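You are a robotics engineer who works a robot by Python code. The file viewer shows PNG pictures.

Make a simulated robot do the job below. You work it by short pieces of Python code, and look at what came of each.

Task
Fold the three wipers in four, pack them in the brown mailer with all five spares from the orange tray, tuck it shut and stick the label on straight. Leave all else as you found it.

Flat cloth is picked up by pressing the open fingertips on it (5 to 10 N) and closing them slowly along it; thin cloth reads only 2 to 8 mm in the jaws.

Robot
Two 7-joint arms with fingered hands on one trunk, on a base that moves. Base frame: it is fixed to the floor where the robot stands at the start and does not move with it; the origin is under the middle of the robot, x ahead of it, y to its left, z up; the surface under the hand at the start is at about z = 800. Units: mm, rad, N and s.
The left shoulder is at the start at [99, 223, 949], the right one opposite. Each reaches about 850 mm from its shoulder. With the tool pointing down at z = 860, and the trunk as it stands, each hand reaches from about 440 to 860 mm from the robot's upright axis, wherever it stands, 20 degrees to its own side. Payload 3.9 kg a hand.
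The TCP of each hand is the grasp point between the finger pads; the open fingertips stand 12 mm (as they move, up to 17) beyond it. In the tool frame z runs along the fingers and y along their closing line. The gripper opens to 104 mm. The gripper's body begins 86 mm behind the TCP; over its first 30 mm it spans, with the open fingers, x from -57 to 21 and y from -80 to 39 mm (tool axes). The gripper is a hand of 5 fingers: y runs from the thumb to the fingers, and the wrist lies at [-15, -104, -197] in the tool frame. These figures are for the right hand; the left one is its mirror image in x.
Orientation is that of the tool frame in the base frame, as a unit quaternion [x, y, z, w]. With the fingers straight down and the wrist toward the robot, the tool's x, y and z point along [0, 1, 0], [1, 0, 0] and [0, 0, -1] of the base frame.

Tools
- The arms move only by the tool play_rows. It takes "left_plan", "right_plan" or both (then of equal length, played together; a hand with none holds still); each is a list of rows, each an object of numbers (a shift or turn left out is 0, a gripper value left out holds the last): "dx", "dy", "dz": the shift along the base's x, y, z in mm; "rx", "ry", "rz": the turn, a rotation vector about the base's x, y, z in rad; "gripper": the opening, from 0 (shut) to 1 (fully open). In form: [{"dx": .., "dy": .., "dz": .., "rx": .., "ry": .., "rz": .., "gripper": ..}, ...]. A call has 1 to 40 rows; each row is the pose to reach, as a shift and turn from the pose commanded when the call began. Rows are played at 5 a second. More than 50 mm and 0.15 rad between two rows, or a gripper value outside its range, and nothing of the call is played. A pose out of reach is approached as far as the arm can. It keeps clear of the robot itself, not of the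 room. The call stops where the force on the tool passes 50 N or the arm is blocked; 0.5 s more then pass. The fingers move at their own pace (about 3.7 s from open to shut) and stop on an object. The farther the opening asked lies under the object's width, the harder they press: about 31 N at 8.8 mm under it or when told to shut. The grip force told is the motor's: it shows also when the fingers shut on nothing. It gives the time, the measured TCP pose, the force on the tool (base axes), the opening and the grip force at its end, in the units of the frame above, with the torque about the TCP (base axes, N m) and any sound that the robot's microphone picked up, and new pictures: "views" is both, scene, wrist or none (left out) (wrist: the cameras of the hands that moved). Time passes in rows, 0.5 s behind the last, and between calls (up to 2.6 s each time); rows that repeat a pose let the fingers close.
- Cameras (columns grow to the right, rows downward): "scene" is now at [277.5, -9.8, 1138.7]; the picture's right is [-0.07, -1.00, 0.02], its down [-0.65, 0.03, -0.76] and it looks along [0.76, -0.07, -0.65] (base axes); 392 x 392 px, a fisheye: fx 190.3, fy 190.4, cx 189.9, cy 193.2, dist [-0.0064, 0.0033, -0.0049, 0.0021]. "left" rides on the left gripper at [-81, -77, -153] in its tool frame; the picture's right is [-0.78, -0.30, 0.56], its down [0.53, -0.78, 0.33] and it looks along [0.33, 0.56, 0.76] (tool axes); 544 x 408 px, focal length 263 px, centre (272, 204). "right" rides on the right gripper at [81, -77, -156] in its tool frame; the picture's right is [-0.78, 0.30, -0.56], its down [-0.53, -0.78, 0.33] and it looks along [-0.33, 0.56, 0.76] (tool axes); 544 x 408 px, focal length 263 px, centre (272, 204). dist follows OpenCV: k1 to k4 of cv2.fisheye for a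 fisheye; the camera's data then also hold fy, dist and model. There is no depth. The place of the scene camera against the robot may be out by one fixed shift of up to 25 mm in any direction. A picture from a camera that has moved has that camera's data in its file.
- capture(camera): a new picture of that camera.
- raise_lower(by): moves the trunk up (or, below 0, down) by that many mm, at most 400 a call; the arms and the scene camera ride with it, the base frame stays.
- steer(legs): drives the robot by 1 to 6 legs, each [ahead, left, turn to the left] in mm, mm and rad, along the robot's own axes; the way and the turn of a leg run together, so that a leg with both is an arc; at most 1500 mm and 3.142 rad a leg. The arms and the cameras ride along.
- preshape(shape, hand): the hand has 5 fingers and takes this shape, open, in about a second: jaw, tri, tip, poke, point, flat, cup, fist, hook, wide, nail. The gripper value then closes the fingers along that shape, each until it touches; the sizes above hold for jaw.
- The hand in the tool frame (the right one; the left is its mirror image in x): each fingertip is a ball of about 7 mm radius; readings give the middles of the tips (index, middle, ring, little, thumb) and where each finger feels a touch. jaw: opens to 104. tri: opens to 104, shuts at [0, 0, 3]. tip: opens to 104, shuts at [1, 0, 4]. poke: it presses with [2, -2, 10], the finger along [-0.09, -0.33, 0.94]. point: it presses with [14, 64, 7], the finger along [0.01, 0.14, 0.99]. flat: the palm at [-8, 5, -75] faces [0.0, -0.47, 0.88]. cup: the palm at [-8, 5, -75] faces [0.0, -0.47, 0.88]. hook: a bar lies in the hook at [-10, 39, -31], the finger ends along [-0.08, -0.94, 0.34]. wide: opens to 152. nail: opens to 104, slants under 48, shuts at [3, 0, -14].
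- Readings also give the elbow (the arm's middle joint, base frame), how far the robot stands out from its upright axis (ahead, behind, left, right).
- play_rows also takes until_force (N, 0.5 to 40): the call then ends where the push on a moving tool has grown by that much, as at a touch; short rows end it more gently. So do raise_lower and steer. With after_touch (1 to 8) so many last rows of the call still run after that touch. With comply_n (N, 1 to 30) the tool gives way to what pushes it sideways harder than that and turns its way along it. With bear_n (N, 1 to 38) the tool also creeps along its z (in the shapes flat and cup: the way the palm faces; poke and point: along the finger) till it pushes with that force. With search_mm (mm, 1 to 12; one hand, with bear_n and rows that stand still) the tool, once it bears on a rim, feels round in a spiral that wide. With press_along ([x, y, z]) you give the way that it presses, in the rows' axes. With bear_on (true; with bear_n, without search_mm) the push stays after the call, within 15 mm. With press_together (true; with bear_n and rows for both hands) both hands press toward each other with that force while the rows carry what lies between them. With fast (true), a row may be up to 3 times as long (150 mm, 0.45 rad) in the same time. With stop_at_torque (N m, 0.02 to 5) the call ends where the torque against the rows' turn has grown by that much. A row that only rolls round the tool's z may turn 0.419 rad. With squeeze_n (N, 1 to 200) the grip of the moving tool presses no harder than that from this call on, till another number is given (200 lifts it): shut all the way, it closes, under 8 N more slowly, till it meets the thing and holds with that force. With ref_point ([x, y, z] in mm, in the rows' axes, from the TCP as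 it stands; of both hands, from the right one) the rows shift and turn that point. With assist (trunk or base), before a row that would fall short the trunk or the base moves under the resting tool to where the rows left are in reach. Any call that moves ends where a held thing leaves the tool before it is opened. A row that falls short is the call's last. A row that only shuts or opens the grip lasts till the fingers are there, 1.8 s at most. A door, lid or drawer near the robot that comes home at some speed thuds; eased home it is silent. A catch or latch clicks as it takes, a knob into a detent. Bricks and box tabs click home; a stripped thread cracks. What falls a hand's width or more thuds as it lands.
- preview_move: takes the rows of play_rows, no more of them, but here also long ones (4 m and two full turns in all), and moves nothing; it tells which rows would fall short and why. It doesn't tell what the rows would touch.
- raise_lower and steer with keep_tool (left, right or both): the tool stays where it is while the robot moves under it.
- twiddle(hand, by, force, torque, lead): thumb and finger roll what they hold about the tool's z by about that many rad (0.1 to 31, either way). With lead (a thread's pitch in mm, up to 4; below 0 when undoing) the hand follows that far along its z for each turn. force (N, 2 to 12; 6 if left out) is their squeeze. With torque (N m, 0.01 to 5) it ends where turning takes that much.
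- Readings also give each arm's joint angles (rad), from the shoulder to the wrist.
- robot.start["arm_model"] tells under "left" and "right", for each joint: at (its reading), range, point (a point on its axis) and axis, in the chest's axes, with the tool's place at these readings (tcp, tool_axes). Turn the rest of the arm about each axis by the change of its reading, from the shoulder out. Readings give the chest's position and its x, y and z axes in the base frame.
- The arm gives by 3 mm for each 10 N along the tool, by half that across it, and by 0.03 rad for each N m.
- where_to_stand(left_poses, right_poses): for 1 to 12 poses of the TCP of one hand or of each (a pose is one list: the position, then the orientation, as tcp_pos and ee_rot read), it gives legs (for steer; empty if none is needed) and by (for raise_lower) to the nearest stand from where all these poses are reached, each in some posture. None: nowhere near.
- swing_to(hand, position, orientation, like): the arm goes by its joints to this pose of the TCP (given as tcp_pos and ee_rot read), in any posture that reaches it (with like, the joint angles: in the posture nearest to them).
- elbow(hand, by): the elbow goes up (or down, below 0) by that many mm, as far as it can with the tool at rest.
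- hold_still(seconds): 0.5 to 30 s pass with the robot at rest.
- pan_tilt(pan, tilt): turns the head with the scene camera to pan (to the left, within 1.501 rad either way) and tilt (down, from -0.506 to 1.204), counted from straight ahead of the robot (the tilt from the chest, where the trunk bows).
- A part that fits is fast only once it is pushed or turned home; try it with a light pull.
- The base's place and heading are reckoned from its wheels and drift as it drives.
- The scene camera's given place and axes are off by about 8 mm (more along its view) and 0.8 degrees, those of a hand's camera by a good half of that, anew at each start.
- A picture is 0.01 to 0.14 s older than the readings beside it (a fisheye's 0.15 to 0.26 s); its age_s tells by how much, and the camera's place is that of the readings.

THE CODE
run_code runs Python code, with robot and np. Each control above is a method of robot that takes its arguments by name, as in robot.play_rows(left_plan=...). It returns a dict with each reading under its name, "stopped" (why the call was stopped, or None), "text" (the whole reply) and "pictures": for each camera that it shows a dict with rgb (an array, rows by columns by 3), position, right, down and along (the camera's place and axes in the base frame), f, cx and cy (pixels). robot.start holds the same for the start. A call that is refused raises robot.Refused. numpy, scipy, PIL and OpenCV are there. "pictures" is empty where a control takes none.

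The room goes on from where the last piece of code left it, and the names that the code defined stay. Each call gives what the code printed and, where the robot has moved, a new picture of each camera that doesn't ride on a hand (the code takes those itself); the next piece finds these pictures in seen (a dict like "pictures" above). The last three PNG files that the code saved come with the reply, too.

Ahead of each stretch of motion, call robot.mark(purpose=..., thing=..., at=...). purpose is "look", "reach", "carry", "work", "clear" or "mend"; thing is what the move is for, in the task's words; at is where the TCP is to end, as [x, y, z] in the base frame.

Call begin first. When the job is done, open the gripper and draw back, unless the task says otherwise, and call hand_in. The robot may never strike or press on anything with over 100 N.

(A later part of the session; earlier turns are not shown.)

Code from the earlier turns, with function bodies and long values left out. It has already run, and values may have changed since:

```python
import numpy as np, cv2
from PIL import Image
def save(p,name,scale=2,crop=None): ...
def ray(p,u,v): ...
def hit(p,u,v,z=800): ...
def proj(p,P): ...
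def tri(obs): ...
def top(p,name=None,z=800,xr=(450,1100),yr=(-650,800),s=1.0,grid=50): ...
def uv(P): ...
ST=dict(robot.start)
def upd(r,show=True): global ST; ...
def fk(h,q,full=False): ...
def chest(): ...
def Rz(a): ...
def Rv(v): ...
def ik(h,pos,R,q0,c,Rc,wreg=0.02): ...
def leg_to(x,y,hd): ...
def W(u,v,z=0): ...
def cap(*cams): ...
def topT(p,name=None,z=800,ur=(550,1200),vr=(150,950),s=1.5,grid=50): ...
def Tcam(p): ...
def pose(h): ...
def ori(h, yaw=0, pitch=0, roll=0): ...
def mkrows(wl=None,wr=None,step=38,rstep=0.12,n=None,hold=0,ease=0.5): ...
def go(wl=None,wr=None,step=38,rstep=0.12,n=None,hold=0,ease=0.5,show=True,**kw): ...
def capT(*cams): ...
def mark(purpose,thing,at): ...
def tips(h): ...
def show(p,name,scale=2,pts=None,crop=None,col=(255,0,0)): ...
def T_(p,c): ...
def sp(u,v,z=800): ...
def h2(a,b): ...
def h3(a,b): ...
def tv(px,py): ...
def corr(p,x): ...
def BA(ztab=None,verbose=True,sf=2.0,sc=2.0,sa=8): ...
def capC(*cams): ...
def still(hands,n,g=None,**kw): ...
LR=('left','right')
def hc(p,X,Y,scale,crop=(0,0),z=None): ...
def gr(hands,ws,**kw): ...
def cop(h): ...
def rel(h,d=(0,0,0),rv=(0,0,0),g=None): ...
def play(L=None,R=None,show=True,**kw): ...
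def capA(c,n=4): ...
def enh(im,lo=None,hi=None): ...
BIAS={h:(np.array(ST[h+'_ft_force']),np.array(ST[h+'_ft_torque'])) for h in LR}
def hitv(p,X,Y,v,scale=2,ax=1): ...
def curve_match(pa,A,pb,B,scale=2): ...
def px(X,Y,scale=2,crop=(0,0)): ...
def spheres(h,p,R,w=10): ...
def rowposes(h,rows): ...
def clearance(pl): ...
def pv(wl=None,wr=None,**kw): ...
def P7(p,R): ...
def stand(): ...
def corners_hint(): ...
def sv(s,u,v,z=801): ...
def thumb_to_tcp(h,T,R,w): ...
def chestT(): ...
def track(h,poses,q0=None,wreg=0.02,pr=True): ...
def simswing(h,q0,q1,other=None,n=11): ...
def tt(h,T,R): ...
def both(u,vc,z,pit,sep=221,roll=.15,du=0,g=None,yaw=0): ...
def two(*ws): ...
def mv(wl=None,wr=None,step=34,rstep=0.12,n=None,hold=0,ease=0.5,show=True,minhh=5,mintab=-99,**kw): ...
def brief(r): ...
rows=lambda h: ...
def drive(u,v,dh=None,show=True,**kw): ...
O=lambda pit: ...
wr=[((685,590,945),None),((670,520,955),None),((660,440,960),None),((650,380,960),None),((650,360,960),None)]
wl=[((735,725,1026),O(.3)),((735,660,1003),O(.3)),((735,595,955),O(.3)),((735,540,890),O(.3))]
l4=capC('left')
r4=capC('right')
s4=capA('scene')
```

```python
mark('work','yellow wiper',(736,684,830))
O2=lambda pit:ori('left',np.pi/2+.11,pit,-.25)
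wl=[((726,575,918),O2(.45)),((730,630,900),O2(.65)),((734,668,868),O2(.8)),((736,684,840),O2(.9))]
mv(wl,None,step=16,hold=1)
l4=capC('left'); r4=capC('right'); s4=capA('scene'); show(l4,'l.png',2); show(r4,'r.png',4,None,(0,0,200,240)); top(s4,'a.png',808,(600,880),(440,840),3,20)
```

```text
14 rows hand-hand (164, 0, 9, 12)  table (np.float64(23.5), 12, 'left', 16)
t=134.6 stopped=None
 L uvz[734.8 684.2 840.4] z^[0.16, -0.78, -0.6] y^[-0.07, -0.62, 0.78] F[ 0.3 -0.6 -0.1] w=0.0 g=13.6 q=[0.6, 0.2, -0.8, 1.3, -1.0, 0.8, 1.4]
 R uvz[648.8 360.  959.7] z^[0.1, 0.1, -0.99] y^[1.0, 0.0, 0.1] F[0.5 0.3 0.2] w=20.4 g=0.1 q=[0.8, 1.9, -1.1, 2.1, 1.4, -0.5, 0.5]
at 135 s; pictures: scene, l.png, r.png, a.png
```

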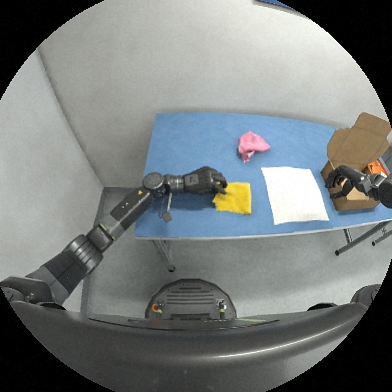

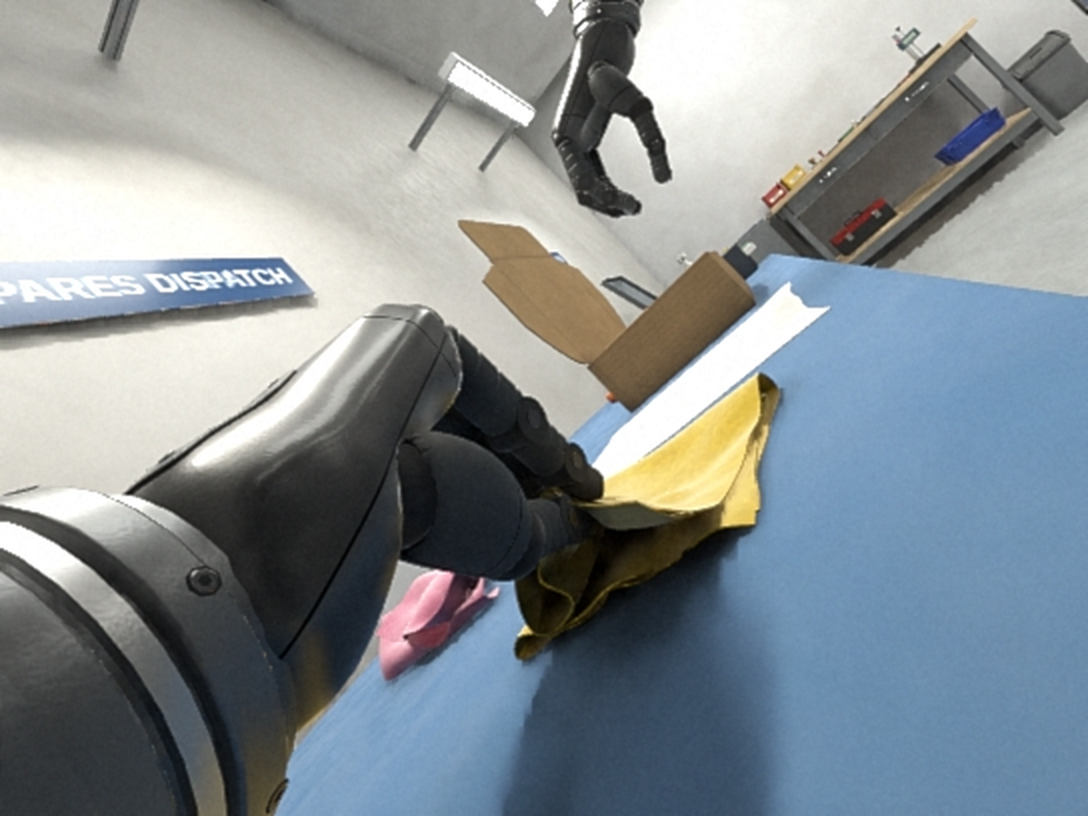

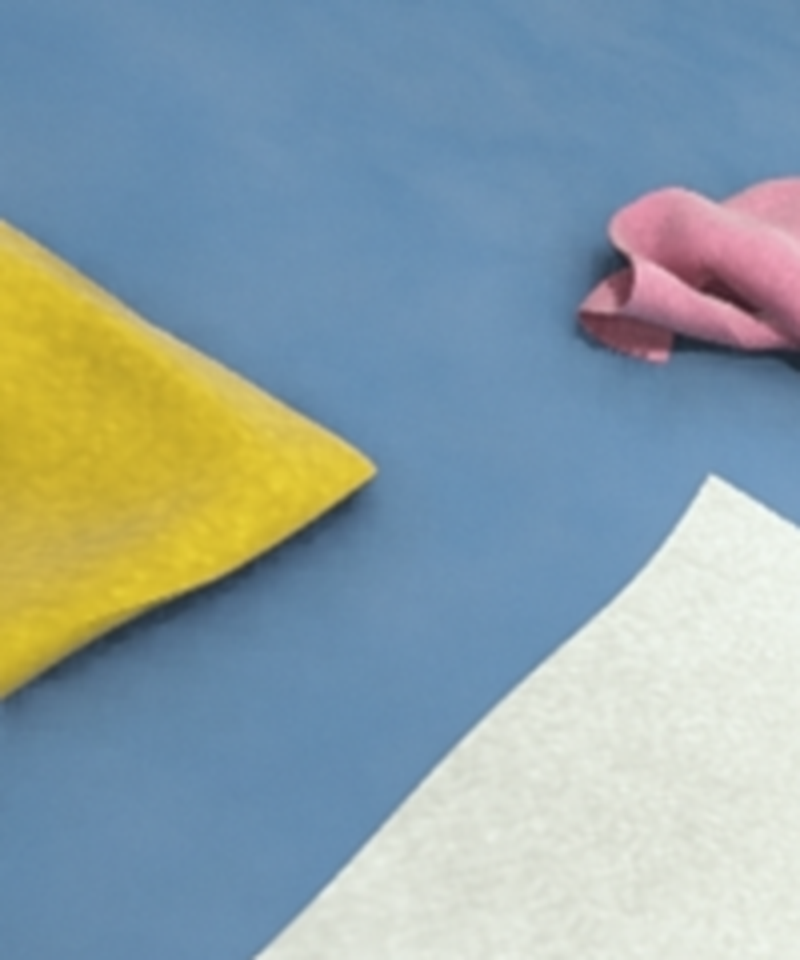

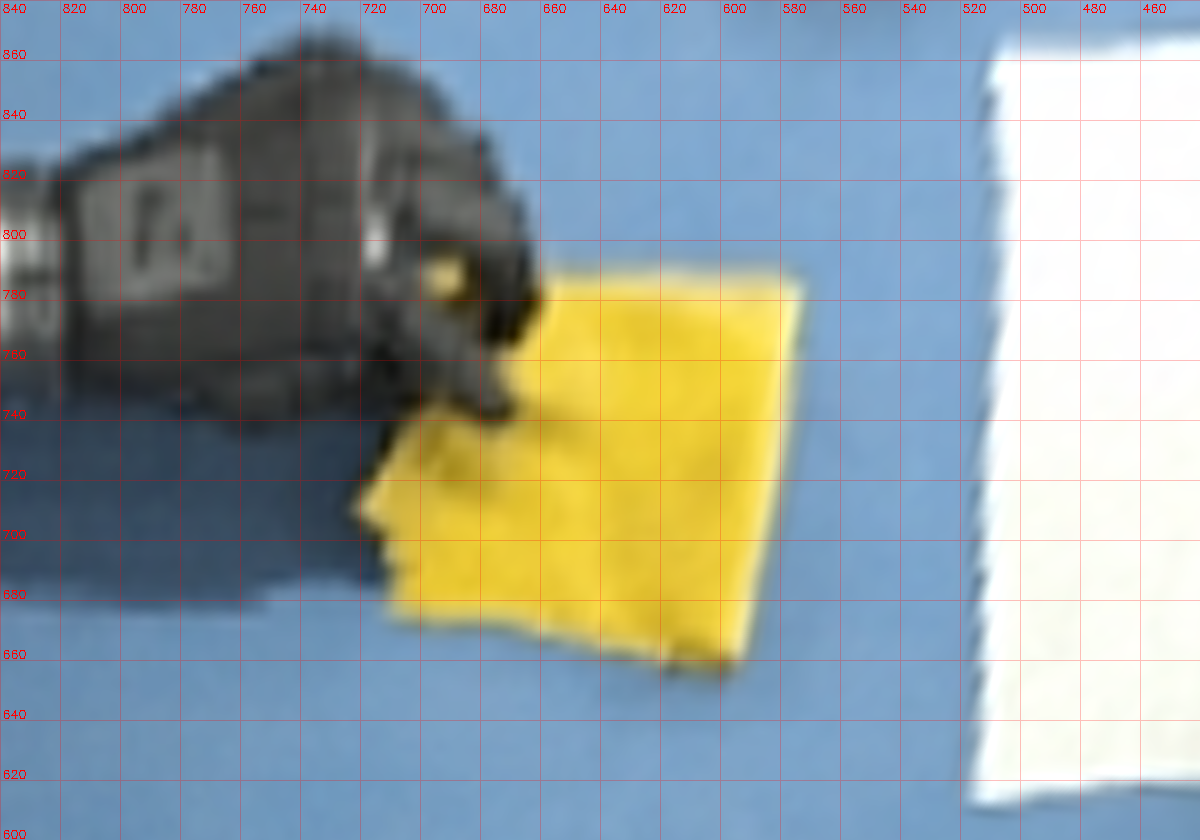

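```python
mv([((734,681,827),O2(.9))],None,n=2,show=False)
mark('clear','yellow wiper',(738,760,860))
play([rel('left',(0,0,0),g=20)]+[rel('left',(x*.05,x,z),g=20) for x,z in((6,0),(18,1),(36,6),(58,20),(75,36))])
l4=capC('left'); r4=capC('right'); s4=capA('scene'); show(l4,'l.png',4,None,(240,120,460,340)); top(s4,'a.png',808,(620,840),(540,780),4,20)
```

```text
t=141.4 stopped=None
 L uvz[738.1 755.9 863.2] z^[0.16, -0.78, -0.61] y^[-0.07, -0.62, 0.78] F[ 0.2 -0.1 -0.5] w=20.6 g=0.0 q=[0.6, 0.4, -0.8, 1.4, -0.9, 0.9, 1.4]
 R uvz[648.8 360.2 959.7] z^[0.1, 0.1, -0.99] y^[1.0, -0.0, 0.1] F[0.6 0.2 0.1] w=20.4 g=0.1 q=[0.8, 1.9, -1.1, 2.1, 1.4, -0.5, 0.5]
at 141 s; pictures: scene, l.png, a.png
```

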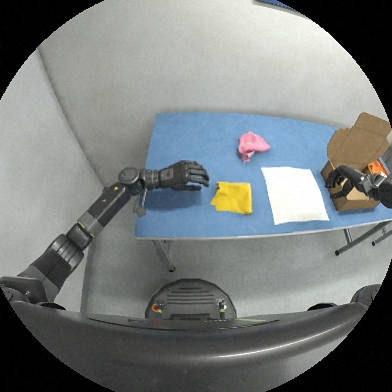

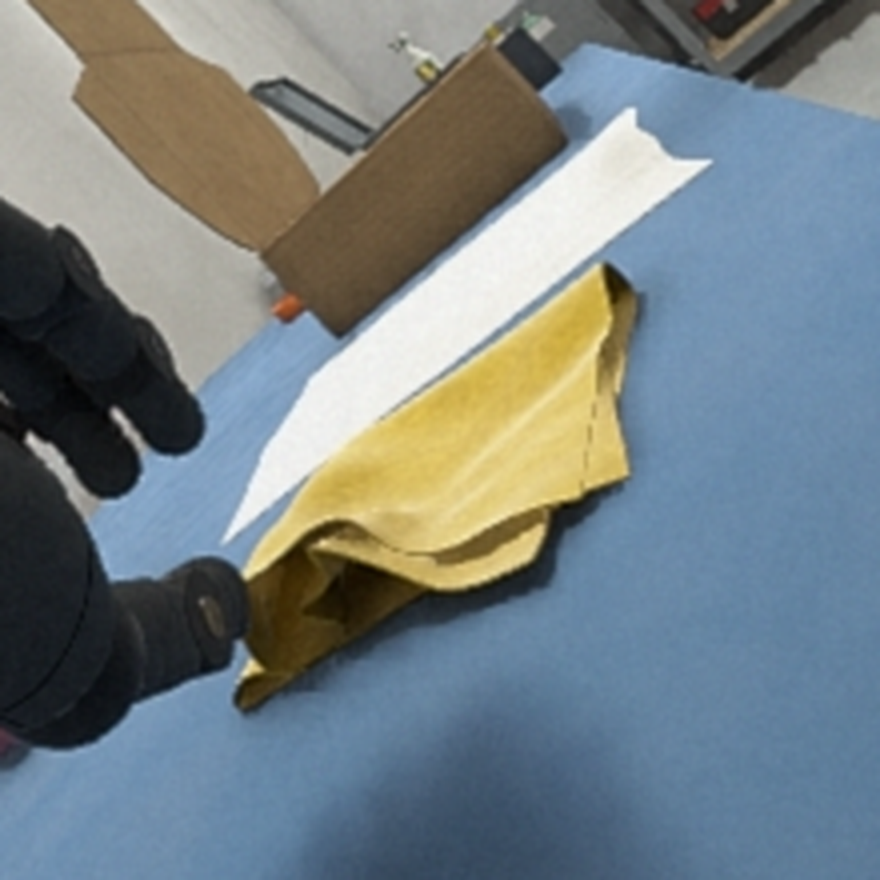

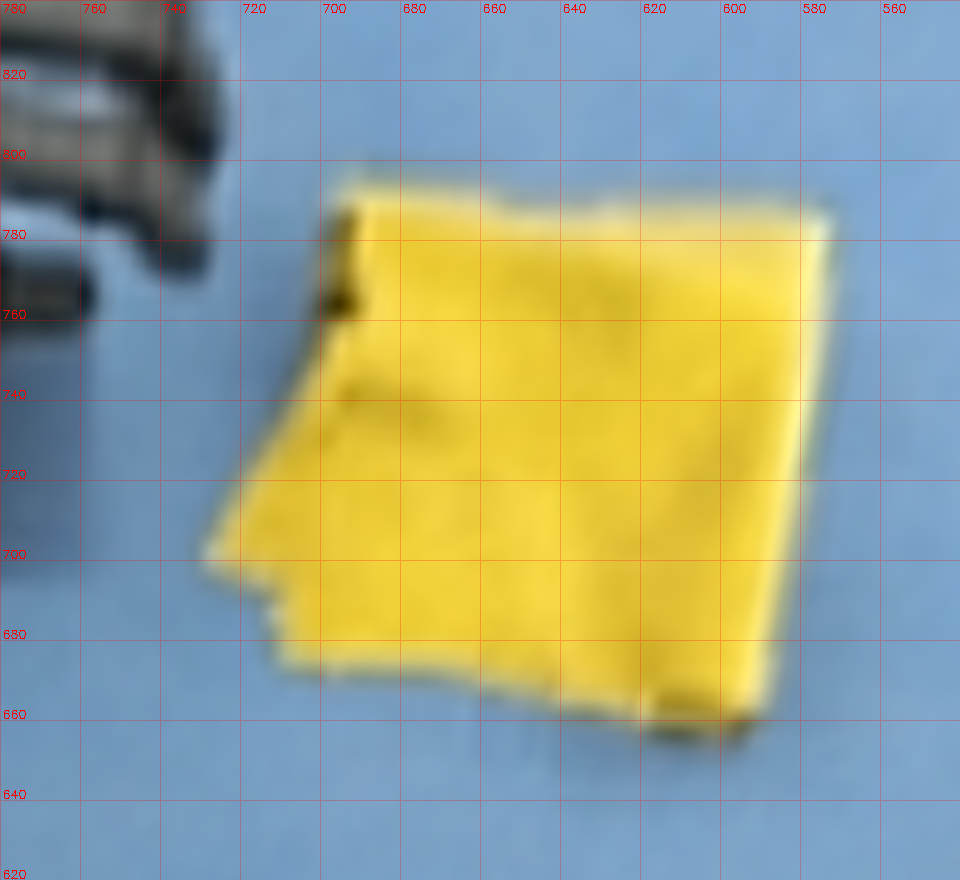

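```python
mark('work','yellow wiper',(705,672,816))
Os=ori('left',np.pi/2+.11,0.0,0)
mv([((738,720,875),ori('left',np.pi/2+.11,.45,-.1)),((732,680,852),Os),((730,678,835),Os)],None,step=25,show=False)
BIAS['left']=(np.array(ST['left_ft_force']),np.array(ST['left_ft_torque']))
r=play([rel('left',(-0.6*i,0,-2.0*i)) for i in range(1,11)],until_force=1.5)
l4=capC('left'); a=show(l4,None,3,None,(200,120,500,408))
r=play([rel('left',(-3*i,-0.8*i,0)) for i in range(1,7)])
l4=capC('left'); b=show(l4,None,3,None,(200,120,500,408)); Image.fromarray(np.hstack([a,b])).save('a.png')
```

```text
t=146.7 stopped=None
 L uvz[725.3 677.9 814.3] z^[0.0, 0.0, -1.0] y^[-0.11, -0.99, -0.0] F[-0.3  0.9  0.1] w=20.6 g=0.1 q=[1.2, 0.1, -1.4, 1.2, -1.6, 1.0, 2.4]
 R uvz[649.2 360.2 959.7] z^[0.1, 0.1, -0.99] y^[1.0, 0.0, 0.1] F[ 0.5  0.3 -0.3] w=20.4 g=0.0 q=[0.8, 1.9, -1.1, 2.1, 1.4, -0.5, 0.5]
t=148.4 stopped=None
 L uvz[706.8 673.  814.7] z^[0.0, 0.0, -1.0] y^[-0.11, -0.99, -0.0] F[0.2 0.3 0.3] w=20.6 g=0.1 q=[1.2, 0.1, -1.5, 1.3, -1.6, 1.0, 2.5]
 R uvz[649.1 360.2 959.8] z^[0.1, 0.1, -0.99] y^[1.0, 0.0, 0.1] F[ 0.4  0.2 -0.3] w=20.4 g=0.2 q=[0.8, 1.9, -1.1, 2.1, 1.4, -0.5, 0.5]
at 148 s; pictures: scene, a.png
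```

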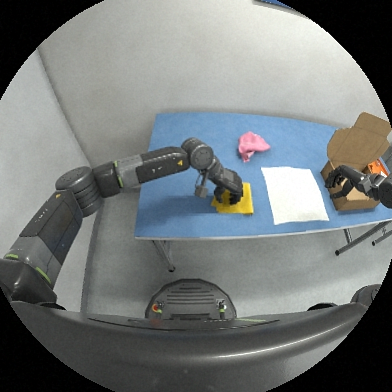

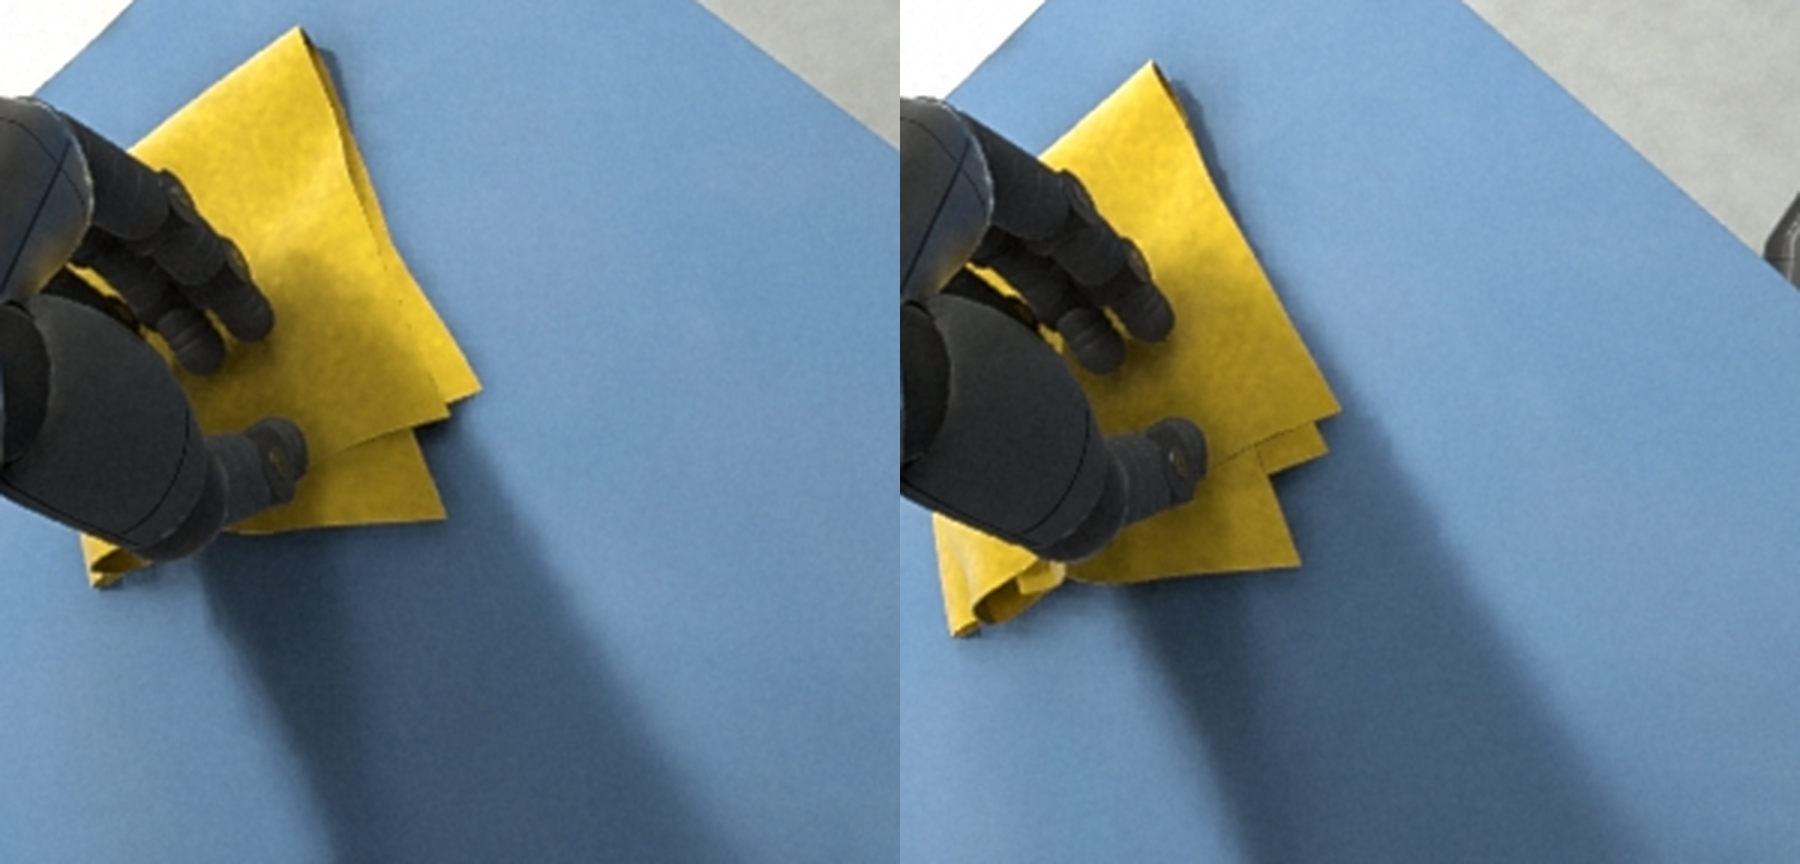

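```python
for nm,(X,Y) in dict(top=(441,410),bottom=(428,453),third=(401,567),fold=(253,62)).items(): print(nm,hc(l4,X,Y,3,(200,120),803))
mv([((706,676,835),None)],None,n=2,show=False)
l4=capC('left'); show(l4,'a.png',3,None,(200,120,500,408))
```

```text
top [668.  703.9 803. ]
bottom [676.  710.5 803. ]
third [695.  728.1 803. ]
fold [657.4 575.1 803. ]
at 149 s; pictures: scene, a.png
```

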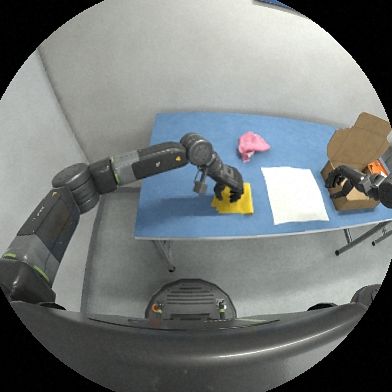

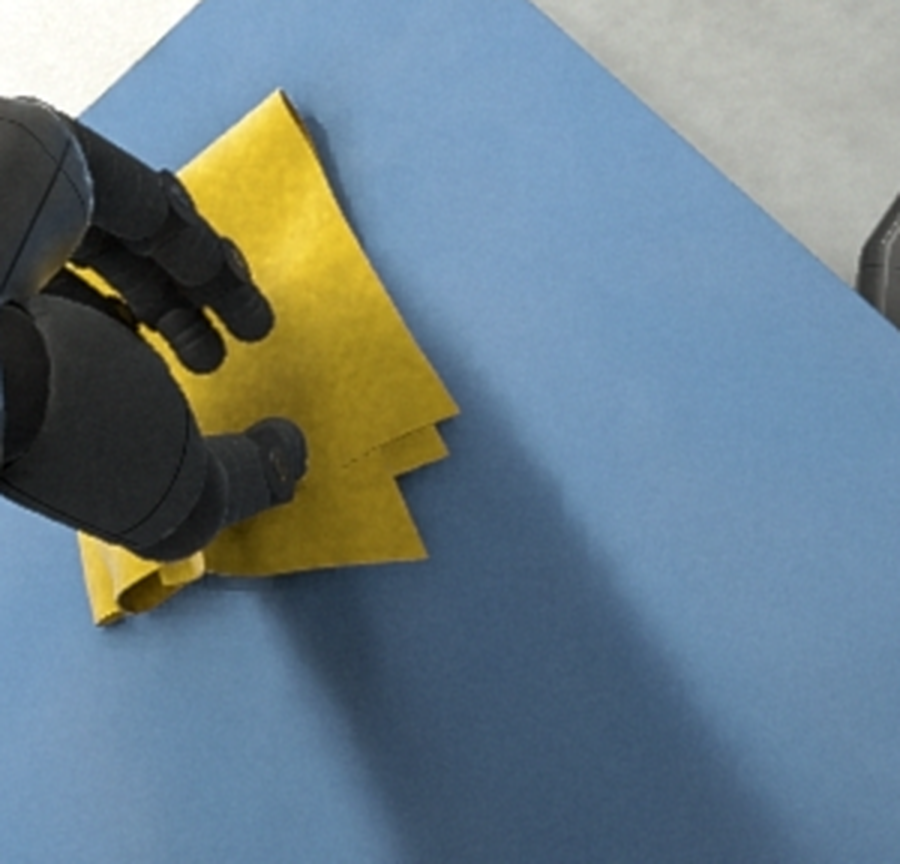

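```python
On=ori('left',np.pi/2+.11,0.25,0)
mv([(tt('left',(705,715,818),On),On)],None,step=15,show=False)
r=play([rel('left',(0,0,-1.2*i)) for i in range(1,8)],until_force=0.8); print(tips('left')[4])
r=play([rel('left',(-3.2*i,-2.2*i,0)) for i in range(1,7)]+[rel('left',(-19,-13,z)) for z in(6,18,32)])
l4=capC('left'); show(l4,'a.png',3,None,(200,120,500,408))
```

```text
t=152.4 stopped=stopped in row 7 (left hand): the force on the tool changed by as much as was asked; the commanded pose now lies on the row's line, as far along as the tool got
 L uvz[703.2 698.6 817.1] z^[-0.02, -0.25, -0.97] y^[-0.11, -0.96, 0.25] F[-0.   0.3  0.2] w=20.6 g=0.1 q=[1.0, 0.3, -1.3, 1.4, -1.5, 0.9, 2.3]
 R uvz[649.1 360.2 959.7] z^[0.1, 0.1, -0.99] y^[1.0, 0.0, 0.1] F[ 0.5 -0.  -0.3] w=20.4 g=0.1 q=[0.8, 1.9, -1.1, 2.1, 1.4, -0.5, 0.5]
[705.2 715.7 810.4]
t=154.5 stopped=None
 L uvz[683.4 684.8 849.1] z^[-0.02, -0.25, -0.97] y^[-0.11, -0.96, 0.25] F[-0.2  0.4 -0.2] w=20.6 g=0.1 q=[1.1, 0.3, -1.3, 1.5, -1.5, 0.8, 2.4]
 R uvz[649.  360.2 959.8] z^[0.1, 0.1, -0.99] y^[1.0, 0.0, 0.1] F[ 0.5 -0.  -0.2] w=20.4 g=0.1 q=[0.8, 1.9, -1.1, 2.1, 1.4, -0.5, 0.5]
at 155 s; pictures: scene, a.png
```

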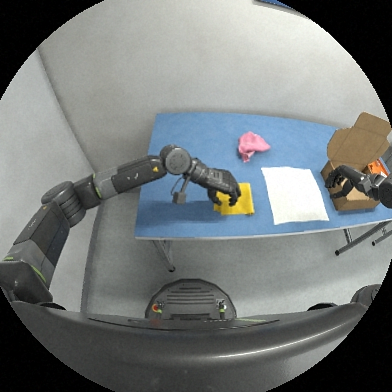

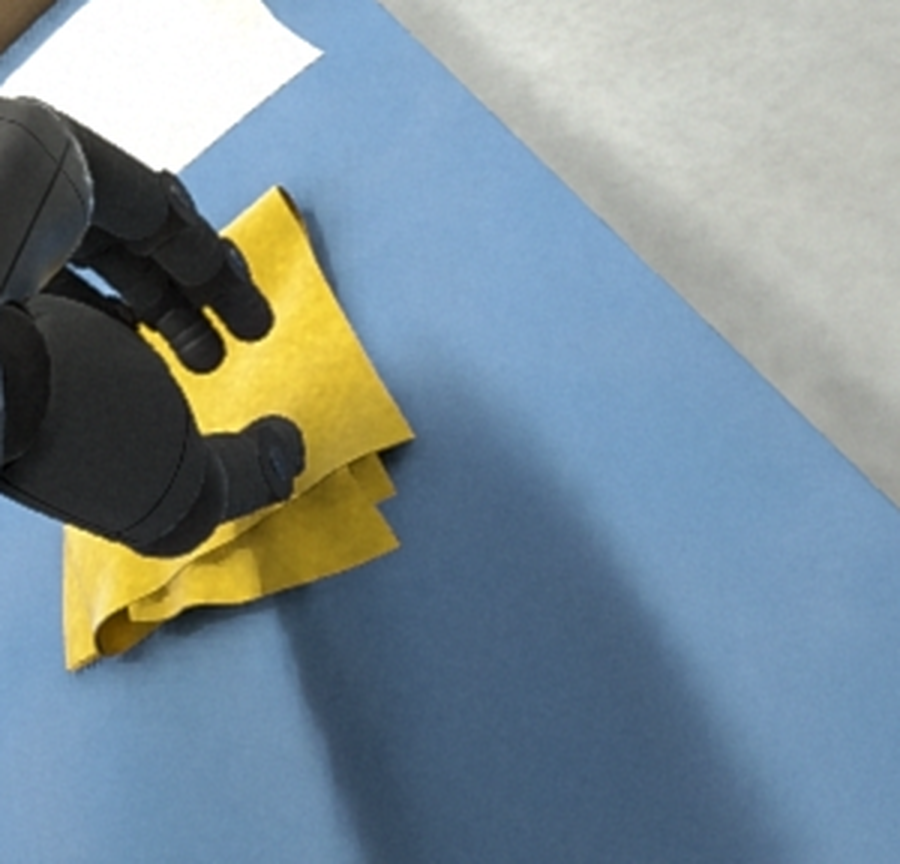

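```python
def swing(h,p,R,like,check=True):
    c,Rc=chestT(); q,e,er,m=ik(h,p,R,np.array(like,float),c,Rc); assert e<3,(e,q)
    q0=np.array(ST[h+'_joint angles']); o='left' if h=='right' else 'right'; b,rb=spheres(o,*pose(o),ST[o+'_grip_width']); low=1e9; hh=1e9
    for t in np.linspace(0,1,21):
        pp,RR_=fk(h,q0+(q-q0)*t); a,ra=spheres(h,c+Rc@pp,Rc@RR_,ST[h+'_grip_width'])
        low=min(low,(a[:,2]-ra).min()); hh=min(hh,(np.linalg.norm(a[:,None]-b[None],axis=2)-ra[:,None]-rb[None]).min())
    print('swing low',round(low),'hh',round(hh),np.round(q,2))
    if check: assert low>845 and hh>40
    x=P7(p,R); return upd(robot.swing_to(hand=h,position=x[:3],orientation=x[3:],like=[float(v) for v in q]))
mark('reach','white wiper',(660,495,815))
mv([((700,760,905),ori('left',1.3,.35,0))],None,show=False)
swing('left',(725,960,940),ori('left',.15,.2,.12),[0.7,0.7,-0.9,2.0,0.6,-1.2,0.8])
drive(205,388,dh=0,show=False)
l4=capC('left'); r4=capC('right'); s4=capA('scene'); top(s4,'a.png',803,(550,920),(180,800),2,20); show(l4,'l.png',2)
```

```text
swing low 889 hh 301 [ 1.   1.  -1.1  2.3  0.6 -1.2  1.1]
t=159.7 stopped=None
 L uvz[723.9 961.  939.9] z^[0.18, -0.15, -0.97] y^[0.97, -0.15, 0.2] F[ 0.1  0.5 -0.1] w=20.6 g=0.0 q=[0.9, 1.0, -1.1, 2.3, 0.6, -1.2, 1.1]
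 R uvz[648.4 360.6 960. ] z^[0.1, 0.1, -0.99] y^[1.0, 0.0, 0.1] F[0.6 0.2 0. ] w=20.4 g=0.0 q=[0.8, 1.9, -1.1, 2.1, 1.4, -0.5, 0.5]
stand (array([205.2, 386.9,   0. ]), 0.0010000000000000009)
at 163 s; pictures: scene, a.png, l.png
```

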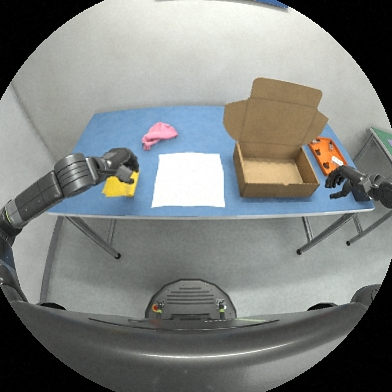

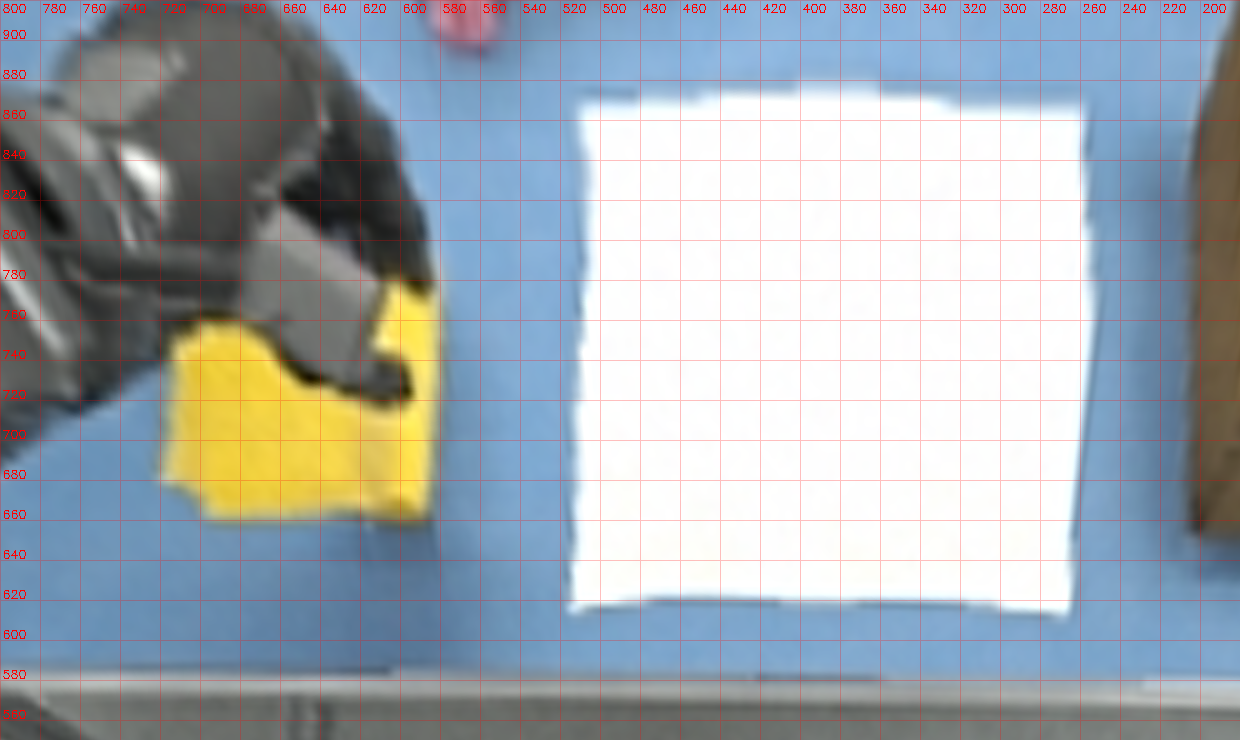

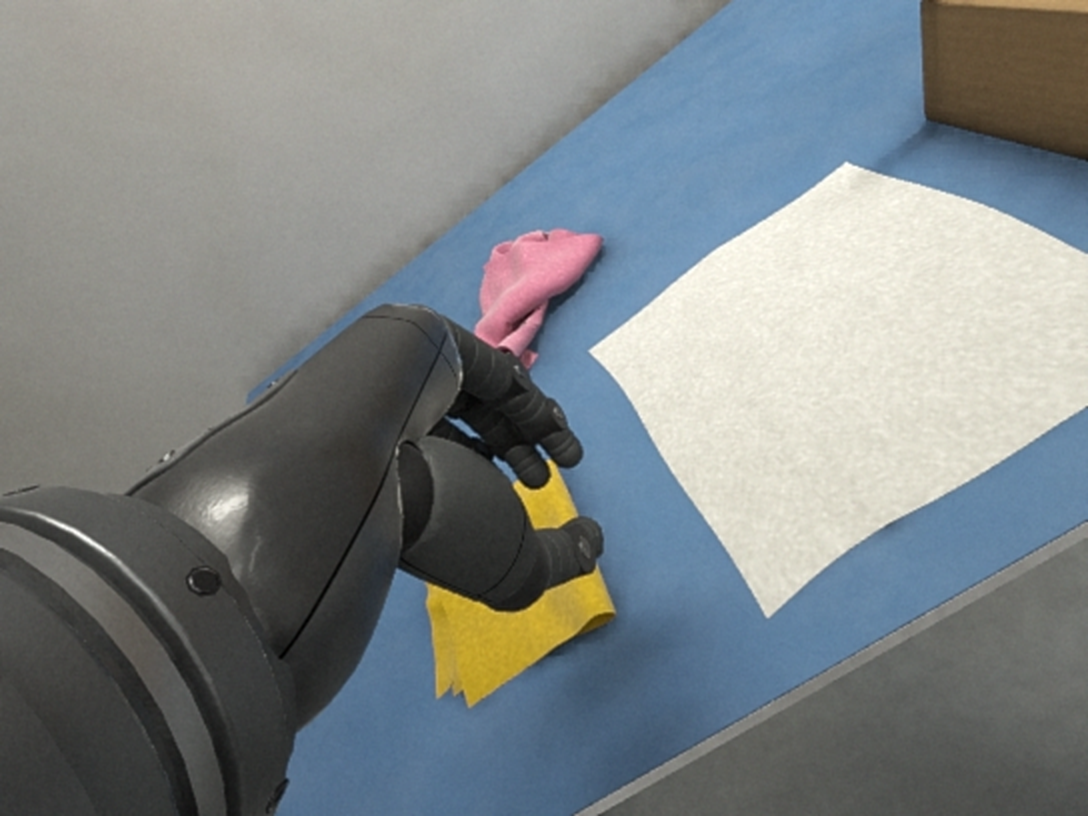

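```python
print(hc(l4,768,617,2),hc(l4,589,350,2),hc(l4,1087,523,2,z=800.3),hc(l4,578,815,2,z=800.3))
OL=ori('left',.15,0,.1); OR=ori('right',.15,0,.1)
wl=[((665,515,925),None,50),((682,488,870),OL,50),((688,484,820),OL,50)]
wr=[((590,150,960),None,50),((670,290,900),OR,50),((688,298,820),OR,50)]
mv(wl,wr,step=32,hold=1)
mark('work','white wiper',(632,484,813))
r=still(LR,5,bear_n=2.5)
rows=lambda h,d:[rel(h,(-d*s,0,0)) for s in (.06,.18,.34,.5,.66,.82,.94,1)]
r=play(rows('left',56),rows('right',56),bear_n=2.5)
l4=capC('left'); r4=capC('right'); s4=capA('scene'); show(l4,'l.png',2); show(r4,'r.png',2); top(s4,'a.png',803,(520,860),(200,600),3,20)
```

```text
[616.7 515.6 802.5] [871.  510.4 802.5] [582.8 380.5 800.3] [585.4 651.7 800.3]
17 rows hand-hand (21, 15, 0, 0)  table (np.float64(7.2), 15, 'left', 13)
t=167.3 stopped=None
 L uvz[688.8 484.1 819.9] z^[-0.01, -0.1, -0.99] y^[0.99, -0.15, 0.0] F[ 0.   0.5 -0.4] w=48.6 g=0.0 q=[0.9, 0.6, -1.2, 1.9, 0.5, -1.2, 1.1]
 R uvz[688.4 298.2 820.6] z^[-0.02, 0.1, -0.99] y^[0.99, 0.15, -0.0] F[ 0.2  0.1 -0.1] w=48.6 g=0.0 q=[0.9, 0.6, -1.2, 1.9, 0.5, -1.2, 1.1]
t=168.7 stopped=None
 L uvz[688.7 483.3 814. ] z^[-0.01, -0.1, -0.99] y^[0.99, -0.15, 0.0] F[-0.1  0.1  0.1] w=48.6 g=0.1 q=[0.9, 0.6, -1.2, 1.9, 0.5, -1.2, 1.1]
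 R uvz[688.8 298.2 815.3] z^[-0.02, 0.1, -0.99] y^[0.99, 0.15, -0.0] F[0.3 0.1 0.1] w=48.6 g=0.0 q=[0.9, 0.6, -1.2, 1.9, 0.5, -1.2, 1.1]
  > left_mean force: [0.09, 0.23, -0.11]
  > right_mean force: [0.32, 0.02, 0.08]
t=170.9 stopped=None
 L uvz[633.3 484.  813.7] z^[-0.01, -0.1, -1.0] y^[0.99, -0.15, 0.01] F[2.5 1.3 4.1] w=50.3 g=0.1 q=[0.8, 0.7, -1.2, 2.1, 0.4, -1.3, 1.2]
 R uvz[633.5 298.8 814.3] z^[-0.01, 0.1, -0.99] y^[0.99, 0.15, 0.01] F[ 2.2 -0.2  2.9] w=49.6 g=0.0 q=[0.8, 0.7, -1.2, 2.1, 0.4, -1.3, 1.2]
  > left_touch: [-, [15.1, 31.8, 13.1], -, -, -]
at 171 s; pictures: scene, l.png, r.png, a.png
```

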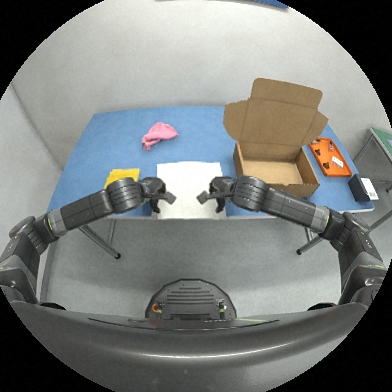

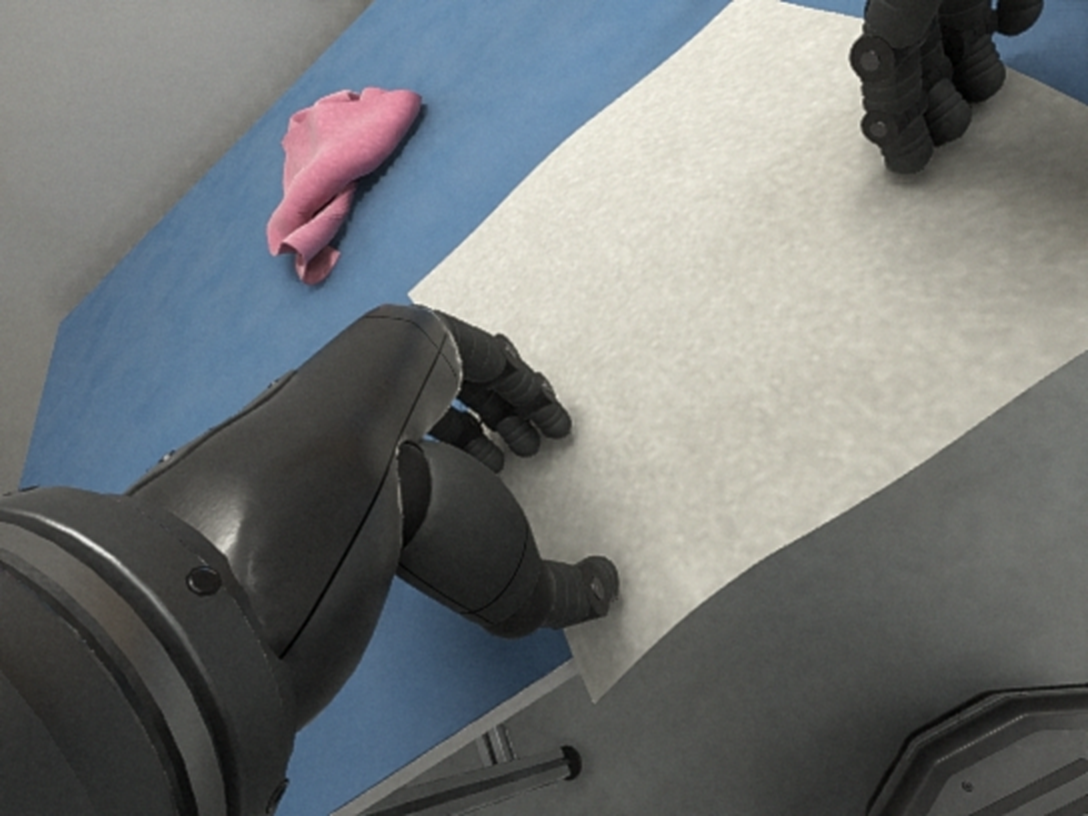

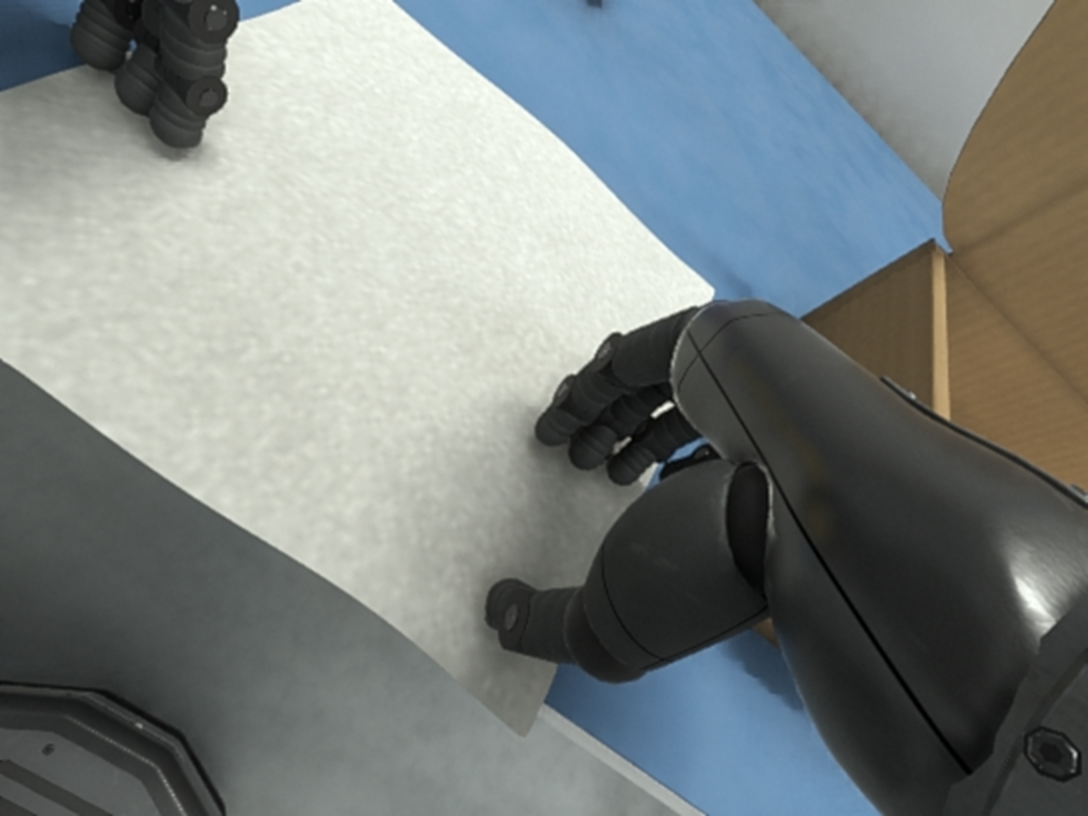

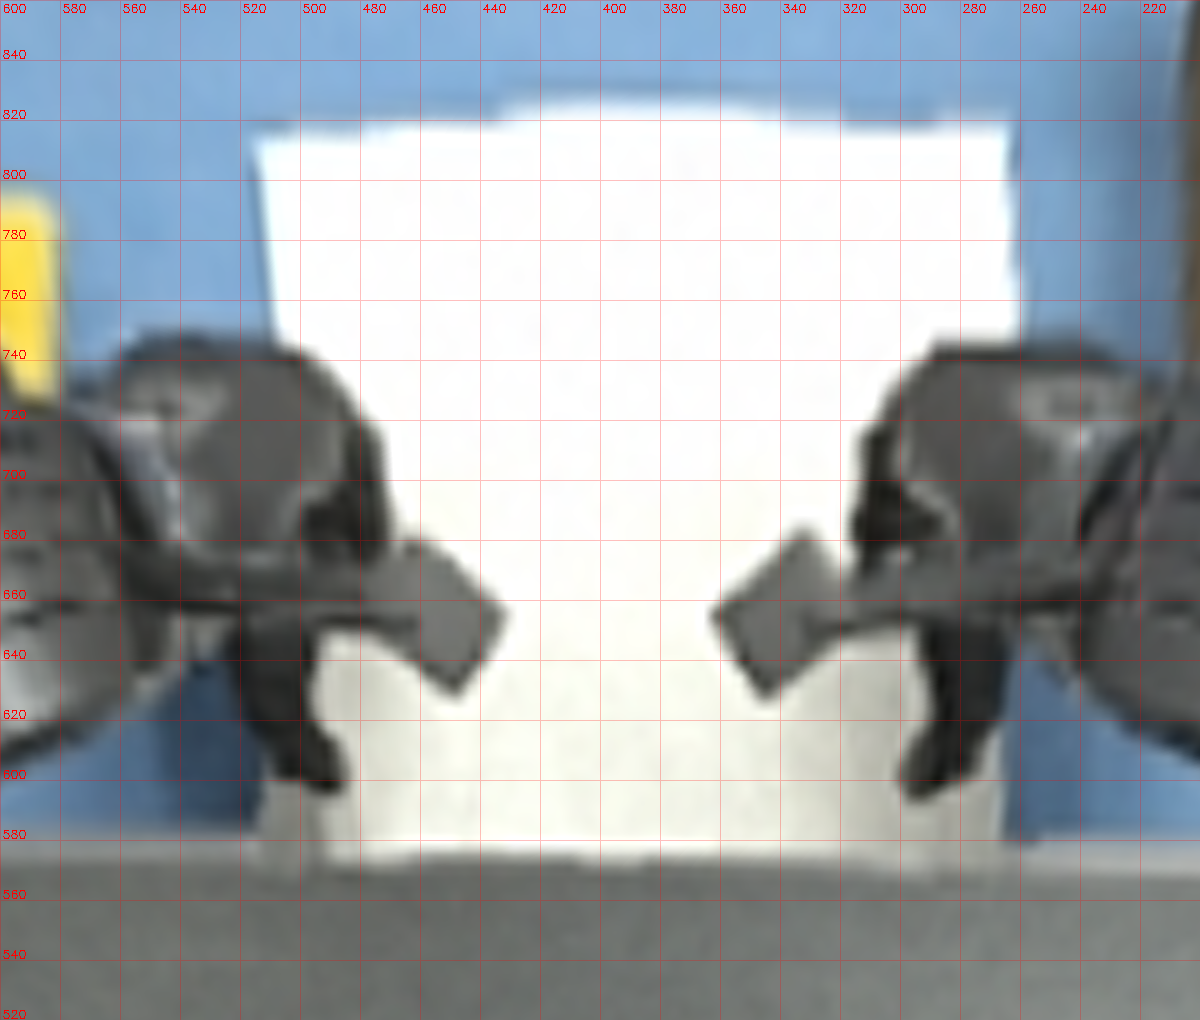

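```python
print(hc(l4,595,703,2,z=800),hc(r4,524,738,2,z=800),hc(l4,571,659,2,z=800.3),hc(r4,546,705,2,z=800.3))
play([rel('left',(-x,0,0)) for x in(3,7,9)],[rel('right',(-x,0,0)) for x in(3,7,9)],bear_n=2.5,show=False)
mark('reach','white wiper',(575,500,812))
RL=ori('left',0,1.3,.15); RR=ori('right',0,1.3,.15)
a=thumb_to_tcp('left',(545,500,762),RL,50); b=thumb_to_tcp('right',(542,281,762),RR,50)
wl=[((622,485,835),None),((575,494,848),ori('left',.08,.5,.15)),((545,499,825),ori('left',0,1.05,.15)),(a,RL)]
wr=[((622,298,835),None),((573,288,848),ori('right',.08,.5,.15)),((542,282,825),ori('right',0,1.05,.15)),(b,RR)]
mv(wl,wr,hold=1)
l4=capC('left'); r4=capC('right'); s4=capA('scene'); show(l4,'l.png',2); show(r4,'r.png',2); top(s4,'a.png',801,(500,700),(200,600),3,20)
```

```text
[569.3 514.6 800. ] [571.2 264.1 800. ] [585.4 515.9 800.3] [582.7 261.6 800.3]
16 rows hand-hand (22, 0, 0, 0)  table (np.float64(18.7), 0, 'right', 13)
t=176.4 stopped=None
 L uvz[549.9 500.1 792.6] z^[0.95, -0.15, -0.27] y^[0.27, -0.0, 0.96] F[0.4 1.  0.2] w=50.0 g=0.1 q=[0.2, 0.6, -1.4, 1.7, -1.8, -1.4, 2.2]
 R uvz[547.6 280.6 792.9] z^[0.95, 0.15, -0.27] y^[0.27, -0.0, 0.96] F[-1.8  1.5 -1.5] w=50.0 g=0.1 q=[0.2, 0.6, -1.5, 1.7, -1.8, -1.5, 2.2]
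at 176 s; pictures: scene, l.png, r.png, a.png
```

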